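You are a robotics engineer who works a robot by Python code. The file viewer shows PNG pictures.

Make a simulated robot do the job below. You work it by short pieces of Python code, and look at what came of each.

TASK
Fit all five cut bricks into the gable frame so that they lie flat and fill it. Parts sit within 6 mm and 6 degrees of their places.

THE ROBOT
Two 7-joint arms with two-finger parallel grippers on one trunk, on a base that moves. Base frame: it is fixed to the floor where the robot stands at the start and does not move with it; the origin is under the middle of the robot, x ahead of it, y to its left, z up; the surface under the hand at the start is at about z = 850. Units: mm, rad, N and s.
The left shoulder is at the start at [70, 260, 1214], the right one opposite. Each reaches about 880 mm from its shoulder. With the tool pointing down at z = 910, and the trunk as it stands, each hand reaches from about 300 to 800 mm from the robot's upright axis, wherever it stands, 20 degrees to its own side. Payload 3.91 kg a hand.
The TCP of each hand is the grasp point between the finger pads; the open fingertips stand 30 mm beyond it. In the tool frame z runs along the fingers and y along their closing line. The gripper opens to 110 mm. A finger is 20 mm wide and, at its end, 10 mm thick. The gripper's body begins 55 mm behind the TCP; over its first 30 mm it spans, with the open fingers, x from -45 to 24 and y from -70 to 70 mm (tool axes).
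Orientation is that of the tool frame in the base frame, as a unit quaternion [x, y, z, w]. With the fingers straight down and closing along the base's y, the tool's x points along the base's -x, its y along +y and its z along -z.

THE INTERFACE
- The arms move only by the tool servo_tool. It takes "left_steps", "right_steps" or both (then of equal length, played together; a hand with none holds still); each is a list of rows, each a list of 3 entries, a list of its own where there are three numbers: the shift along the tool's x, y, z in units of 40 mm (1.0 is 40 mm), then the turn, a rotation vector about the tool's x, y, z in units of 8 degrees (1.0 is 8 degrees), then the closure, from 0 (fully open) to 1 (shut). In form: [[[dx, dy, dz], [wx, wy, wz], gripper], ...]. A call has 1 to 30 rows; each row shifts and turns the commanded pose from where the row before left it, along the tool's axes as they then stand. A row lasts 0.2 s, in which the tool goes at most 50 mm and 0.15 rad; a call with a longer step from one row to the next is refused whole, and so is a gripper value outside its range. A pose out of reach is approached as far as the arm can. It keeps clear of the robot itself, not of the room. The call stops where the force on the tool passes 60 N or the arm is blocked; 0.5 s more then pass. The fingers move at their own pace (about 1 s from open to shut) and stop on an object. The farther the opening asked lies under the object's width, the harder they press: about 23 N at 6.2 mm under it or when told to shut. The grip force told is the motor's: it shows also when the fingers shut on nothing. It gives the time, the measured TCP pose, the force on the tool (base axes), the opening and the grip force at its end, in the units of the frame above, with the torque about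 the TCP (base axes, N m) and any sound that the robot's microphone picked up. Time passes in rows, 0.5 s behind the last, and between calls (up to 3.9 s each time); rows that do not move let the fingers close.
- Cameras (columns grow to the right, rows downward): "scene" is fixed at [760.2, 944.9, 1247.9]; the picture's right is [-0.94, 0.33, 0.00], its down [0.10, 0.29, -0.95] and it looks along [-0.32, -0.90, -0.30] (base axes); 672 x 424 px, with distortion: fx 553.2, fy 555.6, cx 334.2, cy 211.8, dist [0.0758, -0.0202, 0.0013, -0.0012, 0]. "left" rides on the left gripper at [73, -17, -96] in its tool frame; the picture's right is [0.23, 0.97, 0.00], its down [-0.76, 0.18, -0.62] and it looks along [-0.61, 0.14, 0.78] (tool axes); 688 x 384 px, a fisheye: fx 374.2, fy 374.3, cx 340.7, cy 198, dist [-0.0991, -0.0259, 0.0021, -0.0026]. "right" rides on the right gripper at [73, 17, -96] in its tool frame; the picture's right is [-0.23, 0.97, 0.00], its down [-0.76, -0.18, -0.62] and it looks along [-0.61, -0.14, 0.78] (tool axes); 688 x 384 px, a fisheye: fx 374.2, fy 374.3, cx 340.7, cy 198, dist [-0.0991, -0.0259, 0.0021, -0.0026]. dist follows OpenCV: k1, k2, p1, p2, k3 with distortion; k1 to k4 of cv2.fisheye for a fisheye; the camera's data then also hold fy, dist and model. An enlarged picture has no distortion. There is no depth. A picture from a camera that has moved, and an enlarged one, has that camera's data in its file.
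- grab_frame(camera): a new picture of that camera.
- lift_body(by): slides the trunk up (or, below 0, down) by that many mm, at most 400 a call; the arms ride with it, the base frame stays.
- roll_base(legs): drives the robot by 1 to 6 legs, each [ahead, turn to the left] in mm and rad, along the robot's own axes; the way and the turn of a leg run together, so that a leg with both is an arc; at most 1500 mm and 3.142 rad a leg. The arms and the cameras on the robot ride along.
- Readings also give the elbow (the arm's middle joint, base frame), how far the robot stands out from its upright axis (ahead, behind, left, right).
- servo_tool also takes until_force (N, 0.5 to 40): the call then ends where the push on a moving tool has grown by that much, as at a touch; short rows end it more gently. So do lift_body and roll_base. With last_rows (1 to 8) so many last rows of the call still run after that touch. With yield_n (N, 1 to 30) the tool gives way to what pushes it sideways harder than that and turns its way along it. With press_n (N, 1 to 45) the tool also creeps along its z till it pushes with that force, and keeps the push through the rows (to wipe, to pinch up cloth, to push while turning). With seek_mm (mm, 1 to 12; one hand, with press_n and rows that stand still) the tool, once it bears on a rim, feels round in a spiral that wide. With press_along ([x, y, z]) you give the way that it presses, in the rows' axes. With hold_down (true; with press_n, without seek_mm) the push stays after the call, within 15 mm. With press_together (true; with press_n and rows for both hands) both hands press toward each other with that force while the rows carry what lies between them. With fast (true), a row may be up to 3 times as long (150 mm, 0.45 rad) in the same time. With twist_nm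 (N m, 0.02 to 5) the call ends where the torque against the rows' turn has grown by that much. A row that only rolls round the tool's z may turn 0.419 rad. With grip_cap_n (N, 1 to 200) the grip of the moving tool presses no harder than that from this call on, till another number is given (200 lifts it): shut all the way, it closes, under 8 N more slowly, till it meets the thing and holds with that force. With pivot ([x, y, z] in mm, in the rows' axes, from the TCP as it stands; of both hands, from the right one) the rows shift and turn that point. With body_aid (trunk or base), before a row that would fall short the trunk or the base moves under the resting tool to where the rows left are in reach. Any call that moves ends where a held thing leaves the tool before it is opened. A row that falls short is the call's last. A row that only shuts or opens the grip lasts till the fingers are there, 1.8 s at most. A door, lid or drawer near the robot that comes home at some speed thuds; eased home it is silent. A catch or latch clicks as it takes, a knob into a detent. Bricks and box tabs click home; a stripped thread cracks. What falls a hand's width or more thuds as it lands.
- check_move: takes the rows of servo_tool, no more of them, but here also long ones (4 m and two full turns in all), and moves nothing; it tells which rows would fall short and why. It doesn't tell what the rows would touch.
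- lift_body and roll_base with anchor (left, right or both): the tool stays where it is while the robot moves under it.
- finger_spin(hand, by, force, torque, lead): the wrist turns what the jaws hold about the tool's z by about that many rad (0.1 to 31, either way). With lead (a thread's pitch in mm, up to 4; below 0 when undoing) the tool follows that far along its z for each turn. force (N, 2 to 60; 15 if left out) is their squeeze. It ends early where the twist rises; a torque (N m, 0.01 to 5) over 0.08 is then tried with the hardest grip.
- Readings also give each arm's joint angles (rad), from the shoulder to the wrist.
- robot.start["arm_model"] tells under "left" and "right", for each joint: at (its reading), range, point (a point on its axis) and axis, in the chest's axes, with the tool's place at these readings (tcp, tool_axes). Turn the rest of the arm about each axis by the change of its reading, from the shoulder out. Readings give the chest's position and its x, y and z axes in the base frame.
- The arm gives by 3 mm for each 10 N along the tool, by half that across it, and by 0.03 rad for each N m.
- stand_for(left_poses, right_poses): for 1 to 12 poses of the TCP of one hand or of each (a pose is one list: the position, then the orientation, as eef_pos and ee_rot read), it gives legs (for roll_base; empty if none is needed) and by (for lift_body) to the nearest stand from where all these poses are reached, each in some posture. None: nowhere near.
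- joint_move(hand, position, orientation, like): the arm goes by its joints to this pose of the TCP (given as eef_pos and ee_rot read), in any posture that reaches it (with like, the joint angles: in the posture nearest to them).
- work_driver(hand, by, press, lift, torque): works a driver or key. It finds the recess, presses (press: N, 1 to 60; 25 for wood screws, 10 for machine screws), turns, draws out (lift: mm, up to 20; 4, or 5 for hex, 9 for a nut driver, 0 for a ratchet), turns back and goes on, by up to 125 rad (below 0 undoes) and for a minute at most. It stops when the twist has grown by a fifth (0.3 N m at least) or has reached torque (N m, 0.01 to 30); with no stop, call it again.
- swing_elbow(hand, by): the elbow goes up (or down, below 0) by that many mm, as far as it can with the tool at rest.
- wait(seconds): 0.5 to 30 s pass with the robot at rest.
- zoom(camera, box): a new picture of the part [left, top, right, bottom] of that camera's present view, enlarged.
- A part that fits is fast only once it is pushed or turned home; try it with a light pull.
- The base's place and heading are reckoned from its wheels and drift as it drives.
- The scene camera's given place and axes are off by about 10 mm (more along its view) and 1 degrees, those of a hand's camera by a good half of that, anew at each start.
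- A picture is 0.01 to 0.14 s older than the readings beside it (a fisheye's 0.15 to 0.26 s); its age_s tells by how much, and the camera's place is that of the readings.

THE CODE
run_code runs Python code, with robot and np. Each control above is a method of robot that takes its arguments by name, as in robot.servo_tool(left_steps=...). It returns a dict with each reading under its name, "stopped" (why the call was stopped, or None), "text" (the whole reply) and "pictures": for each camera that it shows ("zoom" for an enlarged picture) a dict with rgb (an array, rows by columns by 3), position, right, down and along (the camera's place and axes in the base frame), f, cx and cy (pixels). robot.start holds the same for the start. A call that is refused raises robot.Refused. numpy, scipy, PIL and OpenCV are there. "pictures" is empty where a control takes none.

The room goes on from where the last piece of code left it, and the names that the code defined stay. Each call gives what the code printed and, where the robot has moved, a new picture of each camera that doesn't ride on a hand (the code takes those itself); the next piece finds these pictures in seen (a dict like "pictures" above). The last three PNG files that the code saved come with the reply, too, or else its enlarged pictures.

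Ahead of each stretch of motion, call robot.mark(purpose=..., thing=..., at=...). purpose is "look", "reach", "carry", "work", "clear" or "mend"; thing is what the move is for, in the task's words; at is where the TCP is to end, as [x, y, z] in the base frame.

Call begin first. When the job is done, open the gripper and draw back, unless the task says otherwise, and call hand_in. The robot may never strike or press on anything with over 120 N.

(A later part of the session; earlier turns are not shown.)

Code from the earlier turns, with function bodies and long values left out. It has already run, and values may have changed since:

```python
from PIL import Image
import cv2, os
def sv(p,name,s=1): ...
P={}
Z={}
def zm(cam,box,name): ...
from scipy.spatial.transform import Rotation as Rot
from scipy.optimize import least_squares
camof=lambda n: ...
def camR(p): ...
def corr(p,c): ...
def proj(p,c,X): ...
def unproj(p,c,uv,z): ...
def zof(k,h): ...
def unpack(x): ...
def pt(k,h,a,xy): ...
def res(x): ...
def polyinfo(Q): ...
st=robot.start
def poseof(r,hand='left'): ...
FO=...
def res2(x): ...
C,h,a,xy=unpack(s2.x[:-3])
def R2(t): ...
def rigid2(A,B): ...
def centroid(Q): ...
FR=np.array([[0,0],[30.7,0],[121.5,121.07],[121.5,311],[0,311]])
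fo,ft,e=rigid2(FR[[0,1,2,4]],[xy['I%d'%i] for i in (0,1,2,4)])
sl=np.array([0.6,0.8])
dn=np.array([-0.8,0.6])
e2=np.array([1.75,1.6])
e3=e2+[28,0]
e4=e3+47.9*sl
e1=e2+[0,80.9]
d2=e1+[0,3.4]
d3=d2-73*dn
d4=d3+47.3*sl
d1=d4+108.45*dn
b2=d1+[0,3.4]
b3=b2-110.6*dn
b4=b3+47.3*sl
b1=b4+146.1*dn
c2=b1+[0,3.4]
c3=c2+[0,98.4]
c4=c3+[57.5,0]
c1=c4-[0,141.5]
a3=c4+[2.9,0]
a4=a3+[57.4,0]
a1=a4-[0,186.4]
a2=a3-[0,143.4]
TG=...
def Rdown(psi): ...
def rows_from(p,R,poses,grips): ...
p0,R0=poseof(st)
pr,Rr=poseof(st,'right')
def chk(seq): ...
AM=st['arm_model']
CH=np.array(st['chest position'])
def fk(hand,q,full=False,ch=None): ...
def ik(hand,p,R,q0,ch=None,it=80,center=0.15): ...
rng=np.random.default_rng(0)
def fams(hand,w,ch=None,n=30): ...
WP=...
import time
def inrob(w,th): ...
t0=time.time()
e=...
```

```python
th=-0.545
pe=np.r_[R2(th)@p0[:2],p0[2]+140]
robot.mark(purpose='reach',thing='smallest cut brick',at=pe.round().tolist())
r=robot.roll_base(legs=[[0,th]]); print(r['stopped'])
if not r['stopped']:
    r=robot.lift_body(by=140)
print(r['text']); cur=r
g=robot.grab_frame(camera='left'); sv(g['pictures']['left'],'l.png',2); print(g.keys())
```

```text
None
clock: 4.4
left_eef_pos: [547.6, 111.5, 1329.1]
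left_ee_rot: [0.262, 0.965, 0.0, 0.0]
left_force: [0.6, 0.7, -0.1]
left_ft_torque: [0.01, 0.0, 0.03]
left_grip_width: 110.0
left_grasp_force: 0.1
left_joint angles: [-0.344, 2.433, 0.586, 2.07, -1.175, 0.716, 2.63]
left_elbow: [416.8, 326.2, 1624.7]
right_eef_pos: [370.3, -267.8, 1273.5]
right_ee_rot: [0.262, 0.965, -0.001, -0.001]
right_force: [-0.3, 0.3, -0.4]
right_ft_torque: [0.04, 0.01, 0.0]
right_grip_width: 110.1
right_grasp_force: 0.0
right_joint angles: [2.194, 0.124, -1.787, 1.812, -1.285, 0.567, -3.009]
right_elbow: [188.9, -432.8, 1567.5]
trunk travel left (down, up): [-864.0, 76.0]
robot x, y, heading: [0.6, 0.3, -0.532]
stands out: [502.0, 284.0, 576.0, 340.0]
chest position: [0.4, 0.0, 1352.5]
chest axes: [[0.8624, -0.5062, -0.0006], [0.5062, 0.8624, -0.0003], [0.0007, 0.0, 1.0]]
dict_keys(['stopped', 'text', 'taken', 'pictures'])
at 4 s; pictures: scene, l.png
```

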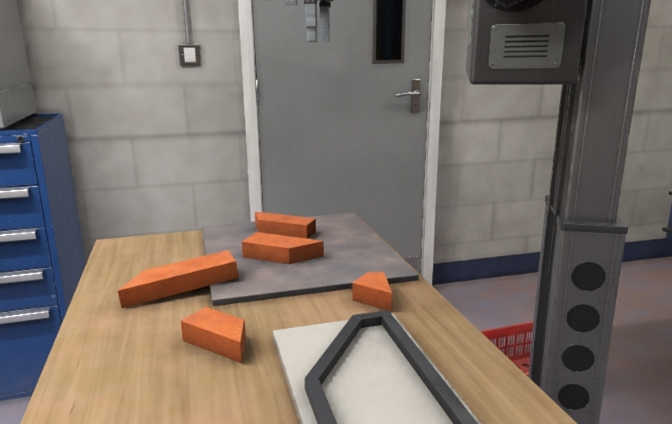

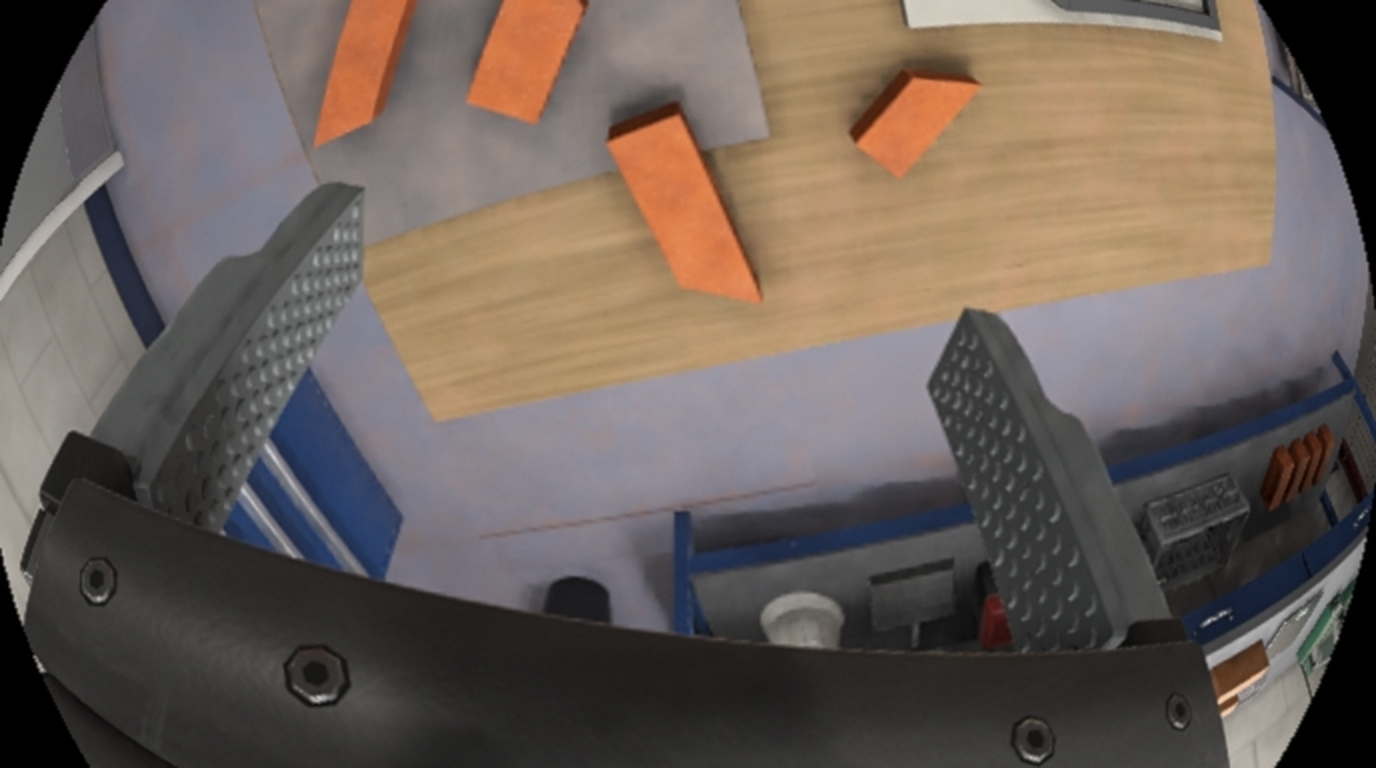

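```python
ZT,HB,HG,HP,HF=h
ZF=ZT+HP
def Rz(t): return Rot.from_euler('z',t).as_matrix()
def offs(Q,d):
    Q=np.array(Q,float); n=len(Q); sg=np.sign(polyinfo(Q)[2]); d=np.broadcast_to(d,n)
    E=np.roll(Q,-1,0)-Q; N=sg*np.c_[E[:,1],-E[:,0]]/np.linalg.norm(E,axis=1)[:,None]; c=(N*Q).sum(1)+d
    return np.array([np.linalg.solve(N[[i-1,i]],c[[i-1,i]]) for i in range(n)])
CEN={g:centroid(TG[g]) for g in TG}
SH={g:TG[g]-CEN[g] for g in TG}          # outline about centroid, z from 0 to HB
W={}
for g in TG:
    X=np.array([pt(g+str(i),h,a,xy) for i in (1,2,3,4)]+[pt(g+str(i)+'b',h,a,xy) for i in (1,2,3,4)])
    L=np.r_[np.c_[SH[g],[HB]*4],np.c_[SH[g],[0]*4]]
    Rr_=Rot.align_vectors(X-X.mean(0),L-L.mean(0))[0].as_matrix(); W[g]=(Rr_,X.mean(0)-Rr_@L.mean(0))
W['F']=(Rz(ft),np.r_[fo,ZF]); FW=15.2
def prism_planes(Q,z0,z1):
    Q=np.array(Q,float); sg=np.sign(polyinfo(Q)[2]); E=np.roll(Q,-1,0)-Q
    N=sg*np.c_[E[:,1],-E[:,0]]/np.linalg.norm(E,axis=1)[:,None]
    return np.r_[np.c_[N,np.zeros(len(Q))],[[0,0,1],[0,0,-1]]],np.r_[(N*Q).sum(1),z1,-z0]
def solids(g):
    if g!='F': return [prism_planes(SH[g],0,HB)]
    O=offs(FR,FW); return [prism_planes([FR[i],FR[(i+1)%5],O[(i+1)%5],O[i]],0,HF) for i in range(5)]
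def edges(g,shape=None,H=None,fw=None):
    out=[]
    if g!='F': Qs=[SH[g] if shape is None else shape]; H=HB if H is None else H
    else:
        Q=FR if shape is None else shape; Qs=[Q,offs(Q,FW if fw is None else fw)]; H=HF if H is None else H
    for Q in Qs:
        n=len(Q)
        for i in range(n):
            j=(i+1)%n
            out+=[(np.r_[Q[i],H],np.r_[Q[j],H]),(np.r_[Q[i],0],np.r_[Q[j],0]),(np.r_[Q[i],0],np.r_[Q[i],H])]
    return np.array(out)
def hit(o,X,N,c,tmax=1.0):
    den=(X-o)@N.T; num=c-N@o
    with np.errstate(divide='ignore',invalid='ignore'): t=num/den
    lo=np.where(den<0,t,-np.inf).max(1); hi=np.where(den>0,t,np.inf).min(1)
    return (np.maximum(lo,0)<np.minimum(hi,tmax))
def box(x0,x1,y0,y1,z0,z1): return prism_planes([[x0,y0],[x1,y0],[x1,y1],[x0,y1]],z0,z1)
def handsolids(w):
    w=w/2
    return [box(-13,13,w-2,w+13,-60,32),box(-13,13,-w-13,-w+2,-60,32),box(-13,13,w,w+24,-60,3),box(-13,13,-w-24,-w,-60,3),box(-48,27,-75,75,-80,-50)]
p_,R_=poseof(st); RC0=R_.inv().as_matrix()@camR(P['left']); TC0=R_.inv().apply(P['left']['position']-p_)
TCAM=TC0+RC0@C['left'][:3]; RCAM=RC0@Rot.from_rotvec(C['left'][3:]).as_matrix()   # true left camera in the tool
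SCN=corr(P['scene'],C['scene'])
def campose(cam,Wd):
    if cam=='scene': return SCN
    R,t=Wd['T']; return t+R@TCAM,R@RCAM
def pj(p,cp,X):
    q=(X-cp[0])@cp[1]; z=np.where(q[:,2]>5,q[:,2],np.nan)
    return np.c_[p['f']*q[:,0]/z+p['cx'],p['f']*q[:,1]/z+p['cy']]
from scipy.ndimage import map_coordinates,gaussian_filter1d
def samples(p,cp,Wd,objs,width,step=2.5):
    out=[]
    for g in objs:
        R,t=Wd[g]; Ed=edges(g)
        for k,(A,B) in enumerate(Ed):
            L=np.linalg.norm(B-A); s=np.arange(3,L-2.9,step)/L
            X=(A+s[:,None]*(B-A))@R.T+t; uv=pj(p,cp,X); H_,W_=p['rgb'].shape[:2]
            ok=(uv[:,0]>8)&(uv[:,0]<W_-8)&(uv[:,1]>8)&(uv[:,1]<H_-8)
            if not ok.any(): continue
            for g2 in Wd:
                R2_,t2=Wd[g2]; o=(cp[0]-t2)@R2_; Y=(X-t2)@R2_
                for N,c in (handsolids(width) if g2=='T' else SOL[g2]):
                    ok&=~hit(o,Y,N,c+(-0.03 if g2==g else 0.7))
            if ok.any():
                d=pj(p,cp,X+R@(B-A)/L)-uv; d/=np.linalg.norm(d,axis=1)[:,None]
                out.append((g,k,s[ok],uv[ok],np.c_[-d[:,1],d[:,0]][ok]))
    return out
SOL={g:solids(g) for g in W}
def search(p,uv,n,win,g):
    im=p.setdefault('_f',p['rgb'].astype(np.float32))
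    ts=np.arange(-win-2,win+2.01,0.5); d=np.c_[n[:,1],-n[:,0]]
    Q=uv[:,None,None,:]+ts[None,:,None,None]*n[:,None,None,:]+np.array([-2,0,2])[None,None,:,None]*d[:,None,None,:]
    pr=np.stack([map_coordinates(im[...,c],[Q[...,1],Q[...,0]],order=1,mode='nearest').mean(2) for c in range(3)],-1)
    tot=pr.sum(-1)+25
    ft_=np.stack([np.log(tot)*0.35,2.2*(pr[...,0]-pr[...,1])/tot],-1)
    gr=np.linalg.norm(gaussian_filter1d(ft_,1.6,axis=1,order=1),axis=-1)*2
    gr[:,:3]=0; gr[:,-3:]=0
    i=(gr*(1-0.4*(ts/(win+2))**2)).argmax(1); ar=np.arange(len(i)); i=np.clip(i,1,len(ts)-2)
    y0,y1,y2=gr[ar,i-1],gr[ar,i],gr[ar,i+1]
    sub=np.clip(0.5*(y0-y2)/np.minimum(y0-2*y1+y2,-1e-9),-1,1)
    return uv+(ts[i]+0.5*sub)[:,None]*n,(y1>0.025)&(i>3)&(i<len(ts)-4)
def fit(pics,Wd,objs,free,width,wins=(20,10,5,3),verbose=True):
    # free: {name: 6 prior sigmas (mm, deg), base axes}
    W0=dict(Wd); ks=list(free); sg=np.concatenate([np.r_[free[k][:3],np.radians(free[k][3:])] for k in ks]); x=np.zeros(len(sg))
    def ap(x):
        D=dict(W0); y=x*sg
        for i,k in enumerate(ks): D[k]=(cv2.Rodrigues(y[6*i+3:6*i+6])[0]@W0[k][0],W0[k][1]+y[6*i:6*i+3])
        return D
    for win in wins:
        D=ap(x); M=[]
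        for p in pics:
            per={}
            for g,k,s_,uv,n in samples(p,campose(p['cam'],D),D,objs,width):
                m,ok=search(p,uv,n,win,g)
                if ok.any():
                    A,B=edges(g)[k]; per.setdefault(g,[]).append((A+s_[ok,None]*(B-A),m[ok],n[ok],np.c_[[k]*ok.sum(),s_[ok]]))
            for g,l in per.items(): M.append((p,g,*[np.concatenate([e[i] for e in l]) for i in range(4)]))
        def rs(x,split=False):
            D=ap(x); r=[((pj(p,campose(p['cam'],D),L@D[g][0].T+D[g][1])-m)*n).sum(1) for p,g,L,m,n,_ in M]
            if split: return r
            r=np.concatenate(r); c=max(win/4,1.0)
            return np.r_[np.sign(r)*np.sqrt(np.log1p((r/c)**2))*0.5,x]
        sol=least_squares(rs,x); x=sol.x
    D=ap(x); r=rs(x,True)
    if verbose:
        sd=np.sqrt(np.diag(np.linalg.inv(sol.jac.T@sol.jac)))*sg; y=x*sg
        for i,k in enumerate(ks): print(k,'d',y[6*i:6*i+3],np.degrees(y[6*i+3:6*i+6]),'sd',sd[6*i:6*i+3],np.degrees(sd[6*i+3:6*i+6]))
        print('edges:',[(m[1],len(q),round(float(np.median(np.abs(q))),2)) for m,q in zip(M,r)])
    return D,M
def overlay(p,D,name,width,objs='ABCDEF'):
    im=p['rgb'].copy()
    for g,k,s_,uv,n in samples(p,campose(p['cam'],D),D,objs,width,step=2):
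        for u in uv: cv2.circle(im,(int(round(u[0]*8)),int(round(u[1]*8))),7,(0,255,255) if g=='F' else (0,255,0),-1,cv2.LINE_AA,3)
    Image.fromarray(im).save(name)
def zz(cam,b):
    p=robot.zoom(camera=cam,box=[int(v) for v in b])['pictures']['zoom']; p['cam']=cam; return p
def toolW(r):
    p,R=poseof(r); return (R.as_matrix(),p)
pics=[zz('left',b) for b in ([150,0,310,80],[285,30,400,165],[410,0,600,100])]
D,M=fit(pics,{**W,'T':toolW(cur)},'ABCDEF',{'T':[8,8,3,.3,.3,1]},110)
LOG=[(cur,pics,D,M)]
for i,p in enumerate(pics): overlay(p,D,'o%d.png'%i,110)
```

```text
T d [ 0.32 -9.96  0.77] [ 0.32 -0.04 -0.71] sd [0.53 0.41 0.15] [0.05 0.06 0.01]
edges: [('A', 17, 0.45), ('B', 226, 0.79), ('C', 201, 0.52), ('A', 297, 0.93), ('C', 25, 0.27), ('D', 187, 0.35), ('E', 12, 0.81), ('F', 502, 0.24)]
at 4 s; pictures: o0.png, o1.png, o2.png
```

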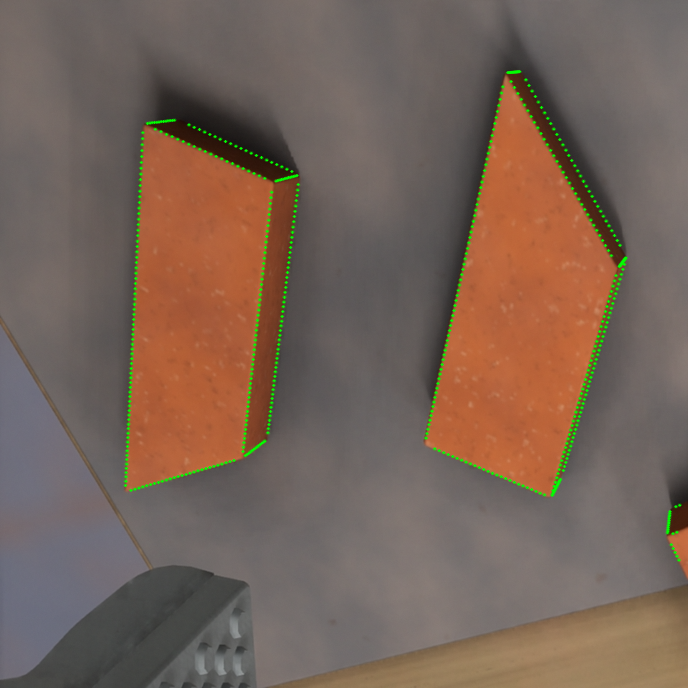

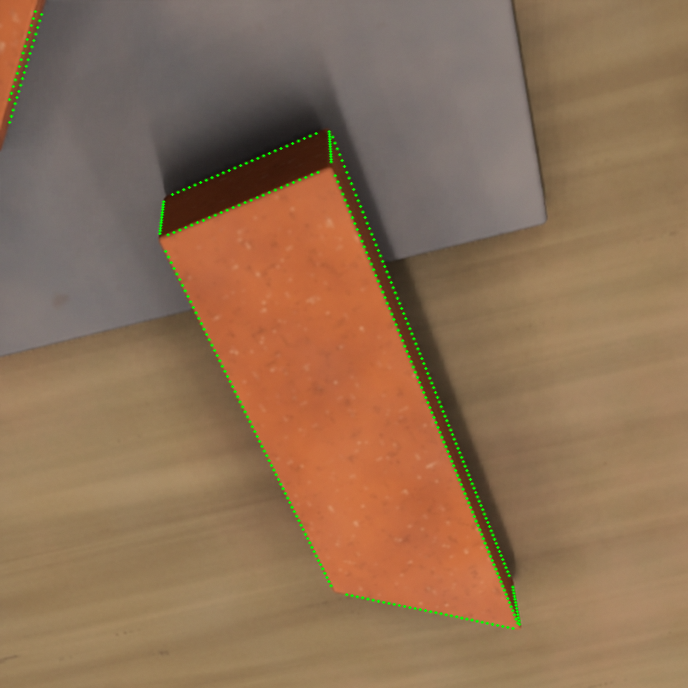

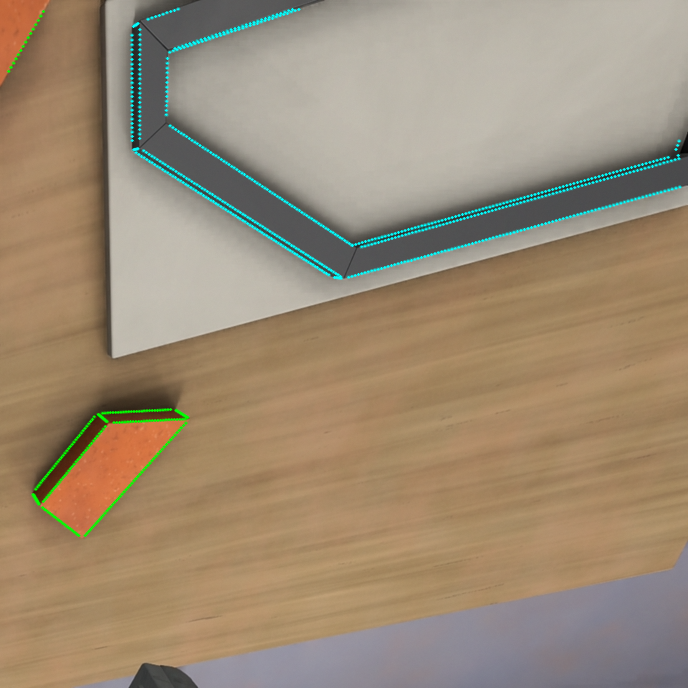

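```python
def mul(A,B): return (A[0]@B[0],A[0]@B[1]+A[1])
def inv(A): return (A[0].T,-A[0].T@A[1])
def yawof(R): return np.degrees(np.arctan2(R[1,0]-R[0,1],R[0,0]+R[1,1]))
def flat(T,at):
    R=Rz(np.radians(yawof(T[0]))); at=np.array(at,float); return (R,T[0]@at+T[1]-R@at)
RW=flat(mul(toolW(cur),inv(D['T'])),W['E'][1]); print(yawof(RW[0]),RW[1])
GR={'E':(Rdown(-90).as_matrix(),np.r_[np.array([30.1,38.0])-CEN['E'],HB-13+30])}
Tg=mul(RW,mul(W['E'],GR['E'])); print(Tg[1],yawof(Tg[0]@Rdown(0).as_matrix().T))
def tochest(T,r):
    A=np.array(r['chest axes']).T; u,_,vt=np.linalg.svd(A); A=u@vt
    return A.T@(T[1]-np.array(r['chest position'])),Rot.from_matrix(A.T@T[0])
def fkw(q,r):
    A=np.array(r['chest axes']).T; P_,RR,pts,_=fk('left',q,True,np.zeros(3)); c=np.array(r['chest position'])
    return A@P_+c,A@RR,pts@A.T+c
Tpre=(Tg[0],Tg[1]+[0,0,70])
q1,e,mg,el=ik('left',*tochest(Tpre,cur),[1.7,0.5,-1.9,2.0,-1.0,0.0,1.3],np.zeros(3)); print(q1,e,mg)
q0=np.array(cur['left_joint angles'])
for t in np.linspace(0,1,11):
    P_,RR,pts=fkw(q0+(q1-q0)*t,cur); print(round(t,1),P_,RR[:,2],'elbow',pts[3])
print(robot.check_move(left_steps=rows_from(*poseof(cur),[(Tpre[1],Rot.from_matrix(Tpre[0]))],[0]))['text'])
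```

```text
0.7095839753221003 [ 0.66  0.47 -1.23]
[439.71 206.11 895.58] -105.25853617240611
[ 1.38  1.26 -1.97  2.4  -1.2  -0.46  1.34] 1.640928159047308e-15 0.10918393767529055
0.0 [ 546.71  110.25 1328.76] [-0.  0. -1.] elbow [ 418.19  326.75 1624.64]
0.1 [ 566.81  188.57 1311.66] [ 0.06 -0.02 -1.  ] elbow [ 393.45  385.56 1607.36]
0.2 [ 568.85  254.17 1277.22] [ 0.09 -0.04 -0.99] elbow [ 373.15  436.45 1576.34]
0.3 [ 558.31  298.67 1228.09] [ 0.09 -0.06 -0.99] elbow [ 359.99  476.64 1534.66]
0.4 [ 540.43  318.51 1170.78] [ 0.06 -0.09 -0.99] elbow [ 355.86  504.16 1486.5 ]
0.5 [ 519.1   315.31 1113.16] [ 0.02 -0.12 -0.99] elbow [ 361.56  518.07 1436.73]
0.6 [ 496.77  295.05 1061.92] [-0.02 -0.13 -0.99] elbow [ 376.7   518.53 1390.31]
0.7 [ 475.26  266.18 1021.1 ] [-0.05 -0.13 -0.99] elbow [ 399.77  506.77 1351.77]
0.8 [456.61 237.42 991.9 ] [-0.07 -0.11 -0.99] elbow [ 428.4   484.82 1324.75]
0.9 [443.64 215.92 973.69] [-0.05 -0.06 -1.  ] elbow [ 459.57  455.31 1311.69]
1.0 [439.7  206.1  965.59] [-0. -0. -1.] elbow [ 490.03  421.12 1313.76]
every row is in reach
at 4 s; pictures: scene
```

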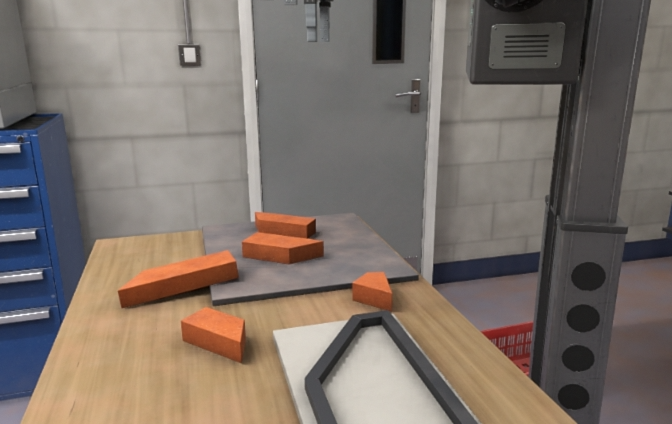

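```python
def chk(seq):
    ps=[(np.array(w[:3],float),Rdown(w[3])) for w in seq]
    try: print(robot.check_move(left_steps=rows_from(*poseof(cur),ps,[0]*len(ps)))['text'])
    except robot.Refused as e: print('refused',e)
S1=[(440,206,965,-106),(440,206,895,-106),(442,206,945,-106),(500,350,945,-94),(500,350,909,-94),(500,350,960,-94),(497,-128,970,-221),(497,-128,903,-221),(497,-128,965,-221),(510,150,965,-131),(530,445,960,-41),(530,445,905,-41),(530,445,960,-41),(712,64,970,4),(712,64,902,4),(712,64,970,4),(572,532,965,-94),(572,532,909,-94)]
chk(S1)
```

```text
left hand would fall short: row 2, 3, 7, 8, 9, 10, 14, 15, 16, 17 (row 2: joint 1 at its end (1 is at the shoulder); short by 71.0 mm and 0.0 rad; another posture of the arm reaches the last pose; with body_aid the robot looks for a place from which the rows are in reach)
at 4 s; pictures: scene
```

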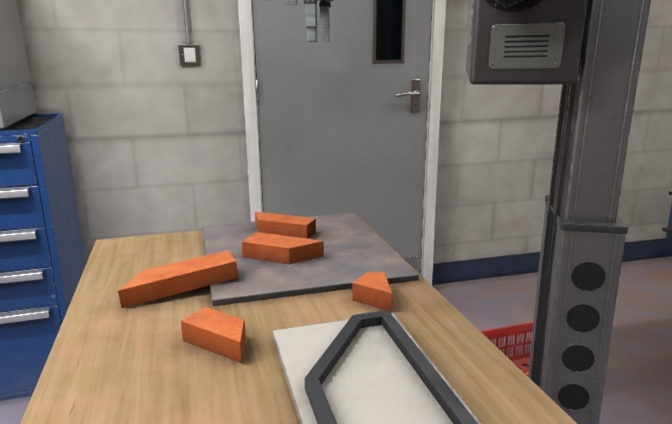

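```python
robot.mark(purpose='reach',thing='smallest cut brick',at=Tg[1].round().tolist())
cur=robot.joint_move(hand='left',position=Tpre[1].tolist(),orientation=Rot.from_matrix(Tpre[0]).as_quat().tolist(),like=q1.tolist())
print(cur['text'])
chk(S1[1:])
g=robot.grab_frame(camera='left'); sv(g['pictures']['left'],'l.png',2)
```

```text
clock: 8.7
left_eef_pos: [439.7, 206.9, 965.8]
left_ee_rot: [0.794, 0.608, -0.001, -0.002]
left_force: [-0.4, 0.1, 0.4]
left_ft_torque: [-0.01, -0.02, 0.03]
left_grip_width: 110.0
left_grasp_force: 0.1
left_joint angles: [1.307, 1.264, -1.873, 2.402, -1.239, -0.454, 1.342]
left_elbow: [486.5, 426.1, 1309.2]
right_eef_pos: [370.3, -267.2, 1275.6]
right_ee_rot: [0.262, 0.965, -0.001, 0.0]
right_force: [0.0, 0.3, -0.2]
right_ft_torque: [0.02, 0.0, 0.01]
right_grip_width: 110.1
right_grasp_force: 0.1
right_joint angles: [2.194, 0.126, -1.787, 1.812, -1.285, 0.569, -3.011]
right_elbow: [187.9, -432.2, 1568.6]
trunk travel left (down, up): [-864.0, 76.0]
robot x, y, heading: [0.5, 0.3, -0.532]
stands out: [501.0, 284.0, 682.0, 340.0]
chest position: [0.0, 0.9, 1353.4]
chest axes: [[0.8624, -0.5062, 0.0], [0.5062, 0.8624, -0.0004], [0.0002, 0.0004, 1.0]]
every row is in reach
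at 9 s; pictures: scene, l.png
```

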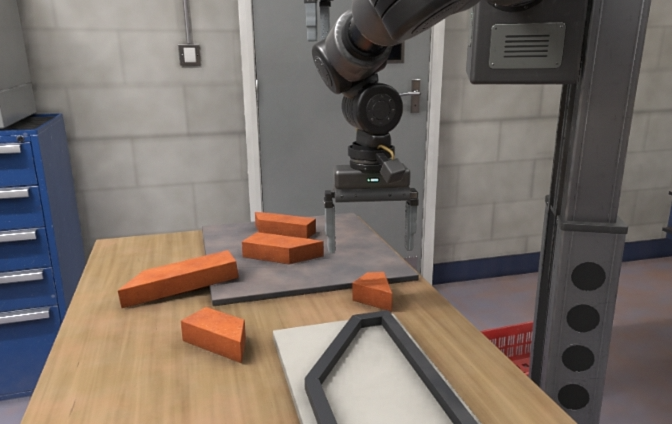

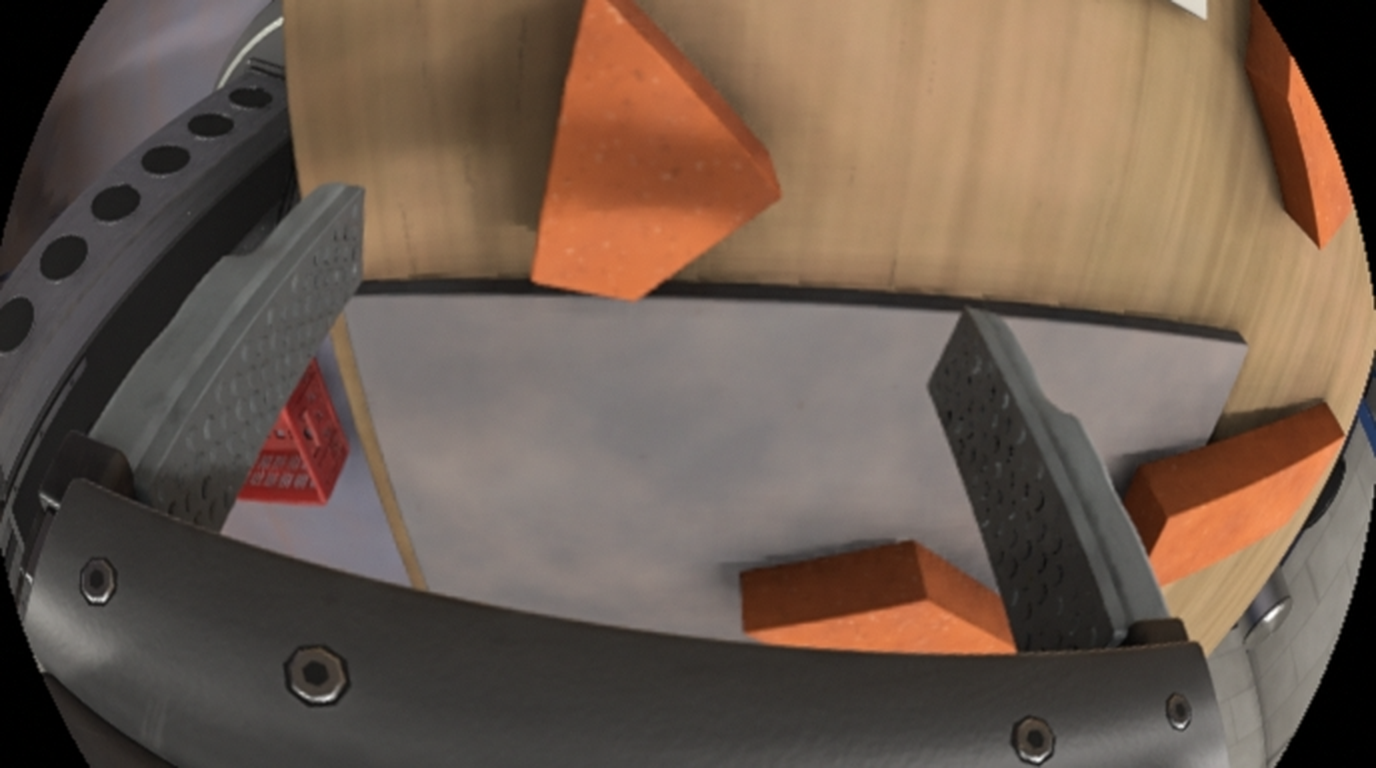

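```python
pics=[zz('left',b) for b in ([250,0,410,160],[360,250,520,340],[555,185,675,300],[560,0,680,130])]
T0=mul(inv(RW),toolW(cur))
D,M=fit(pics,{**W,'T':T0},'ABCDEF',{'T':[4,4,3,.5,.5,.5]},110)
LOG.append((cur,pics,D,M))
for i in (0,1,3): overlay(pics[i],D,'o%d.png'%i,110)
D2,_=fit(pics[:1],{**W,'T':T0},'E',{'T':[4,4,3,.3,.3,.5]},110)
p_,R_=poseof(cur); print(R_.inv().apply(pics[0]['position']-p_),TC0,TCAM,np.degrees(Rot.from_matrix(R_.inv().as_matrix()@camR(pics[0])@RC0.T).as_rotvec()))
print(fkw(cur['left_joint angles'],cur)[0])
```

```text
T d [ 0.2   1.03 -2.88] [-0.48 -0.12  0.48] sd [0.09 0.13 0.19] [0.05 0.04 0.03]
edges: [('E', 64, 1.55), ('C', 12, 1.0), ('A', 212, 0.44), ('C', 12, 0.27), ('D', 156, 0.69), ('F', 97, 0.52)]
T d [ 0.38 -1.07 -5.13] [ 0.03 -0.06  0.45] sd [0.39 0.44 0.23] [0.26 0.24 0.1 ]
edges: [('E', 94, 0.19)]
[ 72.52 -18.33 -95.46] [ 73.2 -17.9 -96.1] [ 64.83 -11.32 -83.56] [-0.06  0.16 -0.19]
[439.15 207.65 965.62]
at 9 s; pictures: o0.png, o1.png, o3.png
```

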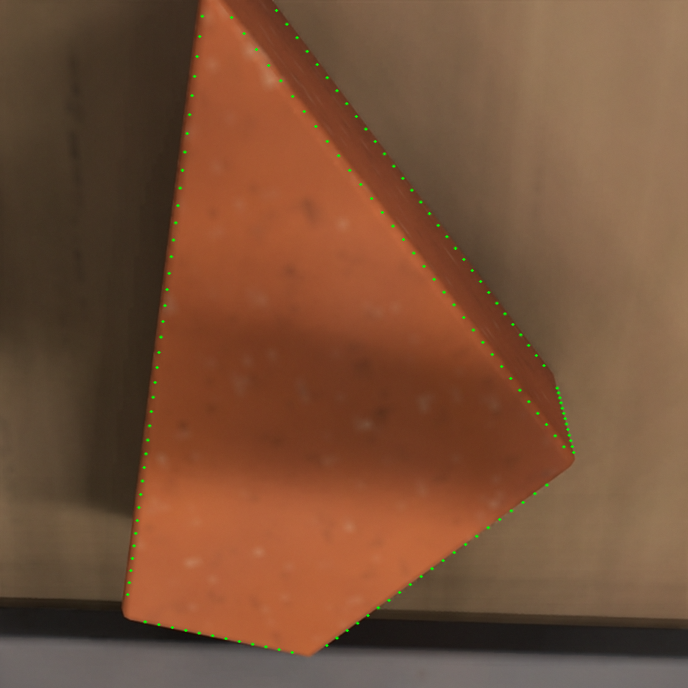

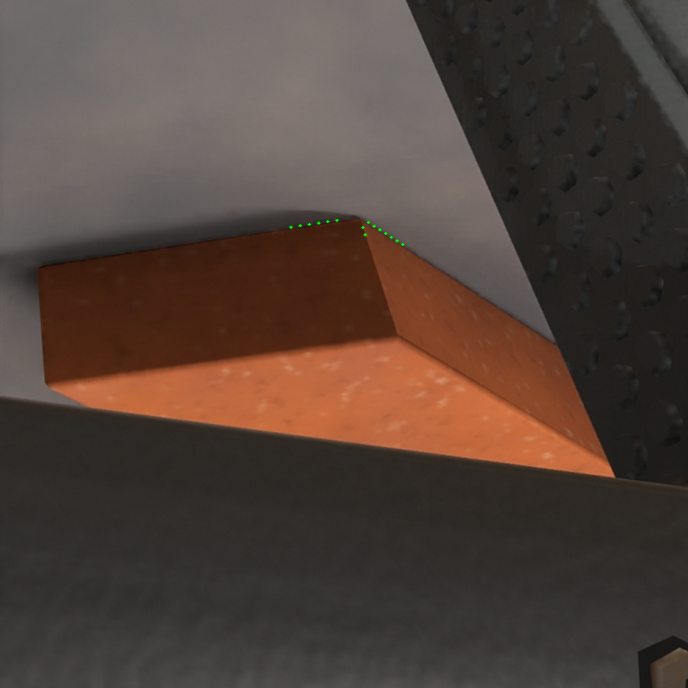

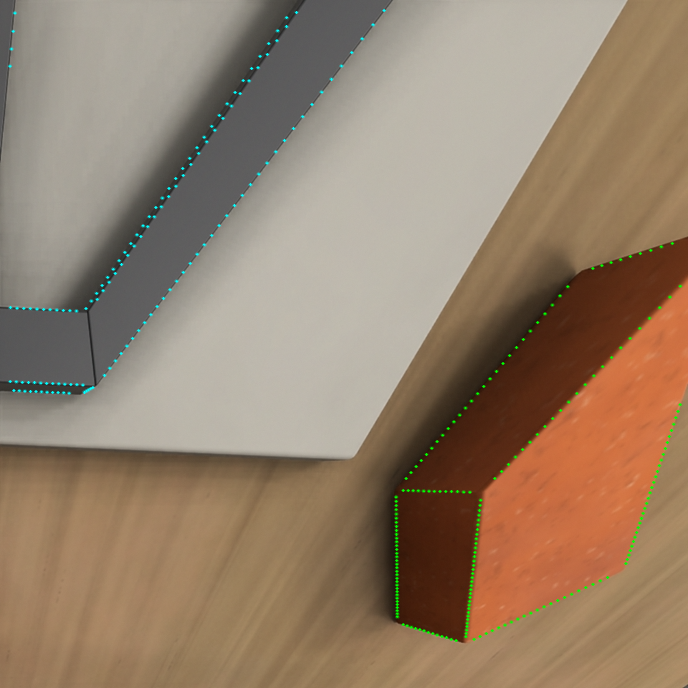

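```python
def handsolids(w):
    w=w/2
    return [box(-12,12,w-1.5,w+12.5,-60,31.5),box(-12,12,-w-12.5,-w+1.5,-60,31.5),box(-12,12,w,w+24,-60,3),box(-12,12,-w-24,-w,-60,3),box(-46,25,-75,75,-80,-54)]
RB=0.8
def edgenormals(g):
    N=SOL[g][0][0]; n=len(N)-2; out=[]
    for i in range(n): out+=[(N[i],N[n]),(N[i],N[n+1]),(N[i],N[(i-1)%n])]
    return out
def bevel(g,k,L,o):
    if g=='F': return np.zeros_like(L)
    n1,n2=edgenormals(g)[k]; v=o-L; e=np.cross(n1,n2); b=(n1+n2)
    m=np.cross(v,e); m/=np.linalg.norm(m,axis=1)[:,None]; m*=np.sign(m@b)[:,None]
    both=(v@n1>0)&(v@n2>0); m[both]=b/np.linalg.norm(b)
    return m-b/(1+n1@n2)
def match(p,cp,D,objs,width,win):
    S=samples(p,cp,D,objs,width); per={}
    if not S: return []
    for a_,(g,k,s_,uv,n) in enumerate(S):
        m,ok=search(p,uv,n,win,g)
        if win<=5:   # leave out places where another edge runs close by
            for b_,(g2,k2,s2_,uv2,n2) in enumerate(S):
                if b_==a_ or len(uv2)<2: continue
                e=uv2[-1]-uv2[0]; t=np.clip((uv-uv2[0])@e/(e@e+1e-9),0,1)
                ok&=np.linalg.norm(uv-uv2[0]-t[:,None]*e,axis=1)>win+2
        if ok.any():
            A,B=edges(g)[k]; L=A+s_[ok,None]*(B-A)
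            per.setdefault(g,[]).append((L,m[ok],n[ok],np.c_[[k]*ok.sum(),s_[ok]],bevel(g,k,L,(cp[0]-D[g][1])@D[g][0])))
    return [(p,g,*[np.concatenate([e[i] for e in l]) for i in range(5)]) for g,l in per.items()]
def fit(pics,Wd,objs,free,width,wins=(20,10,5,3),verbose=True):
    W0=dict(Wd); ks=list(free); sg=np.concatenate([np.r_[free[k][:3],np.radians(free[k][3:])] for k in ks]); x=np.zeros(len(sg))
    def ap(x):
        D=dict(W0); y=x*sg
        for i,k in enumerate(ks): D[k]=(cv2.Rodrigues(y[6*i+3:6*i+6])[0]@W0[k][0],W0[k][1]+y[6*i:6*i+3])
        return D
    for win in wins:
        D=ap(x); M=[m for p in pics for m in match(p,campose(p['cam'],D),D,objs,width,win)]
        def rs(x,split=False):
            D=ap(x); r=[((pj(p,campose(p['cam'],D),(L+RB*bv)@D[g][0].T+D[g][1])-m)*n).sum(1) for p,g,L,m,n,_,bv in M]
            if split: return r
            r=np.concatenate(r); c=max(win/4,1.0)
            return np.r_[np.sign(r)*np.sqrt(np.log1p((r/c)**2))*0.5,x]
        sol=least_squares(rs,x); x=sol.x
    D=ap(x); r=rs(x,True)
    if verbose:
        sd=np.sqrt(np.diag(np.linalg.inv(sol.jac.T@sol.jac)))*sg; y=x*sg
        for i,k in enumerate(ks): print(k,'d',y[6*i:6*i+3],np.degrees(y[6*i+3:6*i+6]),'sd',sd[6*i:6*i+3],np.degrees(sd[6*i+3:6*i+6]))
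        print('edges:',[(m[1],len(q),round(float(np.median(np.abs(q))),2)) for m,q in zip(M,r)])
    return D,M
for n in Z: Z[n]['cam']=camof(n)
TN=np.array([73,-17.5,-95.7])
def toolavg(r,pic):
    R,t=toolW(r); f=fkw(r['left_joint angles'],r)
    Rm=Rot.from_matrix([R,f[1],camR(pic)@RC0.T]).mean().as_matrix()
    return Rm,(t+f[0]+pic['position']-Rm@TN)/3
EP=[(toolavg(st,Z['lD']),[Z[n] for n in ('lD','lE','lF1','lF2','lBC','lLabel','lT2')])]+[(toolavg(l[0],l[1][0]),l[1]) for l in LOG]
OTH=[Z[n] for n in ('sA','sBC','sD','sE','sF','rBC','rA','rF1','rE','rD')]
def sig(t,r): return np.r_[[t]*3,[np.radians(r)]*3]
PR={'left':sig(10,1),'right':sig(10,1),'scene':sig(10,1),'drift':np.array([3,3,.02]),'fg':np.array([.5,1,.3]),'h':np.array([5,2,2,2,2,1,1.]),'At':np.array([1,.02,.02]),'F':np.ones(10)*3}
for g in 'ABCDE': PR[g]=np.ones(8)*3
for i in range(len(EP)): PR['T%d'%i]=sig(.6,.1)
IX={};o=0
for k in PR: IX[k]=slice(o,o+len(PR[k])); o+=len(PR[k])
SG=np.concatenate(list(PR.values())); B0=dict(W=dict(W),SH=dict(SH),FR=FR.copy(),C={k:v.copy() for k,v in C.items()},h=np.r_[h,15.2,0.8])
def state(x):
    y={k:(x*SG)[IX[k]] for k in PR}; hh=B0['h']+y['h']; S={'h':hh,'fg':np.array([10,55.7,30])+y['fg']}
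    S['C']={c:B0['C'][c]+y[c] for c in B0['C']}
    S['sh']={g:B0['SH'][g]+y[g].reshape(4,2) for g in 'ABCDE'}; S['sh']['F']=B0['FR']+y['F'].reshape(5,2)
    Wd={}
    for g,(R,t) in B0['W'].items(): Wd[g]=(R,np.r_[t[:2],hh[0]+{'B':hh[2],'C':hh[2],'F':hh[3]}.get(g,0)])
    R,t=B0['W']['A']; Wd['A']=(cv2.Rodrigues(np.r_[y['At'][1:],0])[0]@R,t+[0,0,y['At'][0]+y['h'][0]]); S['W']=Wd
    S['dr']=(Rz(y['drift'][2]-np.radians(.7)),np.r_[y['drift'][:2],0]); S['T']=[]
    for i,(T,_) in enumerate(EP):
        T=mul(S['dr'],T) if i else T; d=y['T%d'%i]; S['T'].append((cv2.Rodrigues(d[3:])[0]@T[0],T[1]+d[:3]))
    S['tc']=TC0+RC0@S['C']['left'][:3]; S['rc']=RC0@cv2.Rodrigues(S['C']['left'][3:])[0]
    S['cp']={i:(T[1]+T[0]@S['tc'],T[0]@S['rc']) for i,T in enumerate(S['T'])}
    for c in ('scene','right'): S['cp'][c]=corr(P[c],S['C'][c])
    return S
def adopt(S):
    global ZT,HB,HG,HP,HF,FW,RB,FR,SH,SOL,W,TCAM,RCAM,SCN,ZF
    ZT,HB,HG,HP,HF,FW,RB=S['h']; ZF=ZT+HP; FR=S['sh']['F']; SH={g:S['sh'][g] for g in 'ABCDE'}; W=dict(S['W']); SOL={g:solids(g) for g in W}
    TCAM,RCAM,SCN=S['tc'],S['rc'],S['cp']['scene']
xg=np.zeros(len(SG)); t0=time.time(); HPOSE={hd:poseof(st,hd) for hd in ('left','right')}
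for it,win in enumerate((5,4,3)):
    S=state(xg); MM=[]
    if it: adopt(S)
    for i,(T,ps) in enumerate(EP):
        Ti=S['T'][i] if it else (toolW(st) if i==0 else LOG[i-1][2]['T']); Dd={**W,'T':Ti}
        for p in ps: MM+=[(i,m) for m in match(p,campose('left',Dd),Dd,'ABCDEF',110,win)]
    for p in OTH: MM+=[(p['cam'],m) for m in match(p,S['cp'][p['cam']],{**W,'T':(Rr.as_matrix(),pr)},'ABCDEF',110,win)]
    def rg_(x,c=1.0,raw=False):
        S=state(x); hh=S['h']; E={g:edges(g,S['sh'][g],hh[4] if g=='F' else hh[1],hh[5]) for g in 'ABCDEF'}; r=[]
        for i,(p,g,L,m,n,ks,bv) in MM:
            e=E[g][ks[:,0].astype(int)]; L=e[:,0]+ks[:,1:]*(e[:,1]-e[:,0])+hh[6]*bv
            r.append(((pj(p,S['cp'][i],L@S['W'][g][0].T+S['W'][g][1])-m)*n).sum(1))
        r=np.concatenate(r); f=S['fg']; q=[]
        for n,hand,sg,uv in FO:
            T=S['T'][0] if hand=='left' else (Rr.as_matrix(),pr)
            q+=list((pj(Z[n],S['cp'][0 if n[0]=='l' else camof(n)],(T[1]+T[0]@[sg[0]*f[0],sg[1]*f[1],f[2]])[None])[0]-uv)/2.5)
        if raw: return r,np.array(q)
        return np.r_[np.sign(r)*np.sqrt(np.log1p((r/c)**2))*0.5*c,q,x]
    if it==0: xg=least_squares(rg_,xg,kwargs={'c':20},max_nfev=6).x
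    sol=least_squares(rg_,xg,max_nfev=12); xg=sol.x
    r,q=rg_(xg,raw=True); print(len(r),np.median(np.abs(r)),np.abs(q).max(),time.time()-t0)
S=state(xg); adopt(S); sd=np.sqrt(np.diag(np.linalg.inv(sol.jac.T@sol.jac)))*SG
print('ZT,HB,HG,HP,HF,FW,RB',S['h'],sd[IX['h']],S['fg'],TCAM,yawof(S['dr'][0]),S['dr'][1])
for i in range(len(EP)): d=(xg*SG)[IX['T%d'%i]]; print(d[:3],np.degrees(d[3:]))
for g in 'ABCDEF': print(g,*polyinfo(S['sh'][g]))
```

```text
6716 0.23723456585189265 0.7889585992893217 6.445157527923584
7025 0.236194615923847 0.7811816962851708 10.673022270202637
7159 0.23716199239680597 0.7698365320324001 14.420806169509888
ZT,HB,HG,HP,HF,FW,RB [849.7   31.3   11.89  13.89  13.47  15.43   0.71] [0.53 0.1  0.13 0.12 0.08 0.04 0.15] [ 9.76 55.79 30.  ] [ 64.73 -11.73 -82.73] -0.6546961007256707 [-0.67 -1.03  0.  ]
[-0.46 -0.16  0.08] [-0.05  0.06 -0.08]
[-0.73 -0.2   0.83] [ 0.04  0.06 -0.19]
[ 0.71  0.16 -0.66] [-0.14 -0.01  0.24]
A [ 72.47 144.04  58.21 187.26] [ 53.27 126.78  89.84  90.11] -9630
B [ 60.28 111.36  48.22 147.08] [ 53.21 126.76  89.57  90.45] 6235
C [ 72.78  98.57  58.08 142.67] [ 53.17 126.73  90.57  89.53] -7017
D [ 60.22  73.29  47.88 109.51] [ 53.   126.83  90.14  90.03] 4388
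E [82.06 28.49 48.36 71.92] [ 52.85  90.36 126.25  90.53] 2908
F [ 30.7  150.5  190.96 121.06 310.99] [ 90.03 126.9  143.05  89.9   90.12] 32241
at 9 s; pictures: none, as the robot has not moved
```

```python
FRn=np.array([[0,0],[30.7,0],[121.06,120.3],[121.06,311],[0,311]])
e2=np.array([1.4,1.25]); e3=e2+[28.55,0]; e1=e2+[0,82.0]; e4=e3+((e1-e3)@sl)*sl
d2=e1+[0,2.5]; d3=d2-73.5*dn; d4=d3+48.15*sl; d1=d2+[0,48.15/.8]
b2=d1+[0,2.5]; b3=b2-111.1*dn; b4=b3+48.15*sl; b1=b2+[0,48.15/.8]
c2=b1+[0,2.5]; c3=c2+[0,98.7]; c4=c3+[58.1,0]; c1=c4-[0,142.35]
a3=c4+[2,0]; a4=a3+[58.15,0]; a1=a4-[0,187.4]; a2=a3-[0,143.85]
TG={'A':np.array([a1,a2,a3,a4]),'B':np.array([b1,b2,b3,b4]),'C':np.array([c1,c2,c3,c4]),'D':np.array([d1,d2,d3,d4]),'E':np.array([e1,e2,e3,e4])}
CEN={g:centroid(TG[g]) for g in TG}
for g in 'ABCDEF':
    new=FRn if g=='F' else TG[g]-CEN[g]
    o,t,e=rigid2(new,S['sh'][g]); W[g]=mul(S['W'][g],(Rz(t),np.r_[o,0])); print(g,round(e,2),W[g][1],round(yawof(W[g][0]),2))
SH={g:TG[g]-CEN[g] for g in TG}; FR=FRn; SOL={g:solids(g) for g in W}
print(c3,a4,e4,CEN)
RW=inv(S['dr'])
from scipy.spatial.transform import Slerp
def clos(w): return float(np.clip(1-w/110,0,1))
def show(r): print('stopped:',r['stopped'],'| t',r['clock'],'pos',r['left_eef_pos'],'yaw %.1f'%yawof(toolW(r)[0]@Rdown(0).as_matrix().T),'F',r['left_force'],'M',r['left_ft_torque'],'w',r['left_grip_width'],'g',r['left_grasp_force'],'q',r['left_joint angles'],'chest z',r['chest position'][2],[l for l in r['text'].split('\n') if 'sound' in l or 'heard' in l])
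def rowsT(T0,Ts,gs): return rows_from(T0[1],Rot.from_matrix(T0[0]),[(T[1],Rot.from_matrix(T[0])) for T in Ts],gs)
def lerpT(A,B,s,sz=None):
    R=Slerp([0,1],Rot.from_matrix([A[0],B[0]]))(np.clip(s,0,1)).as_matrix(); t=A[1]+(B[1]-A[1])*np.clip(s,0,1)
    if sz is not None: t[2]=A[1][2]+(B[1][2]-A[1][2])*sz
    return R,t
def descend_grip(Tnow,Tg,w):
    fr=[.15,.45,.75,.93,1]; Ts=[lerpT(Tnow,Tg,f*1.6,f) for f in fr]+[Tg,Tg]
    return rowsT(Tnow,Ts,[clos(w)]*6+[1.0])
GR={'E':(Rdown(-90).as_matrix(),np.r_[np.array([(e2[0]+e4[0])/2,38.5])-CEN['E'],HB-14+30])}
Tnow=S['T'][-1]; Tg=mul(W['E'],GR['E']); print(Tnow[1],Tg[1])
robot.mark(purpose='reach',thing='smallest cut brick',at=mul(RW,Tg)[1].round().tolist())
cur=robot.servo_tool(left_steps=descend_grip(Tnow,Tg,76)); show(cur)
pics=[zz('left',b) for b in ([200,0,480,280],)]+[zz('scene',[325,250,437,325])]
D,M=fit(pics,{**W,'T':mul(inv(RW),toolavg(cur,pics[0]))},'E',{'T':[1,1,1,.15,.15,.15],'E':[2,2,.3,.3,.3,2]},cur['left_grip_width'])
for i,p in enumerate(pics): overlay(p,D,'o%d.png'%i,cur['left_grip_width'])
```

```text
A 0.11 [713.98  55.75 858.07] 94.11
B 0.17 [ 495.67 -135.87  861.59] 175.84
C 0.27 [539.11  -7.33 861.59] -131.59
D 0.16 [689.53 249.2  849.7 ] -15.53
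E 0.22 [433.35 200.62 849.7 ] -15.93
F 0.2 [468.58 306.96 863.59] -4.27
[  1.4  309.82] [119.65 309.82] [59.03 40.03] {'A': array([ 91.85, 226.54]), 'B': array([ 53.4 , 140.93]), 'C': array([ 32.2, 248.9]), 'D': array([38.5, 90. ]), 'E': array([22.42, 36.32])}
[441.66 201.2  964.97] [441.45 200.57 897.  ]
stopped: None | t 11.1 pos [439.2, 206.3, 896.3] yaw -105.5 F [-0.9, 0.5, 0.4] M [0.01, -0.04, 0.02] w 57.1 g 22.9 q [1.136, 1.201, -1.937, 2.217, -0.993, -0.572, 1.133] chest z 1354.2 []
T d [-0.04  0.96 -0.31] [ 0.04 -0.04 -0.02] sd [0.25 0.49 0.29] [0.15 0.14 0.13]
E d [-0.13 -0.81 -0.2 ] [-0.18  0.22 -0.02] sd [0.25 0.49 0.24] [0.2  0.22 0.16]
edges: [('E', 76, 0.19), ('E', 93, 0.35)]
at 11 s; pictures: scene, o0.png, o1.png
```

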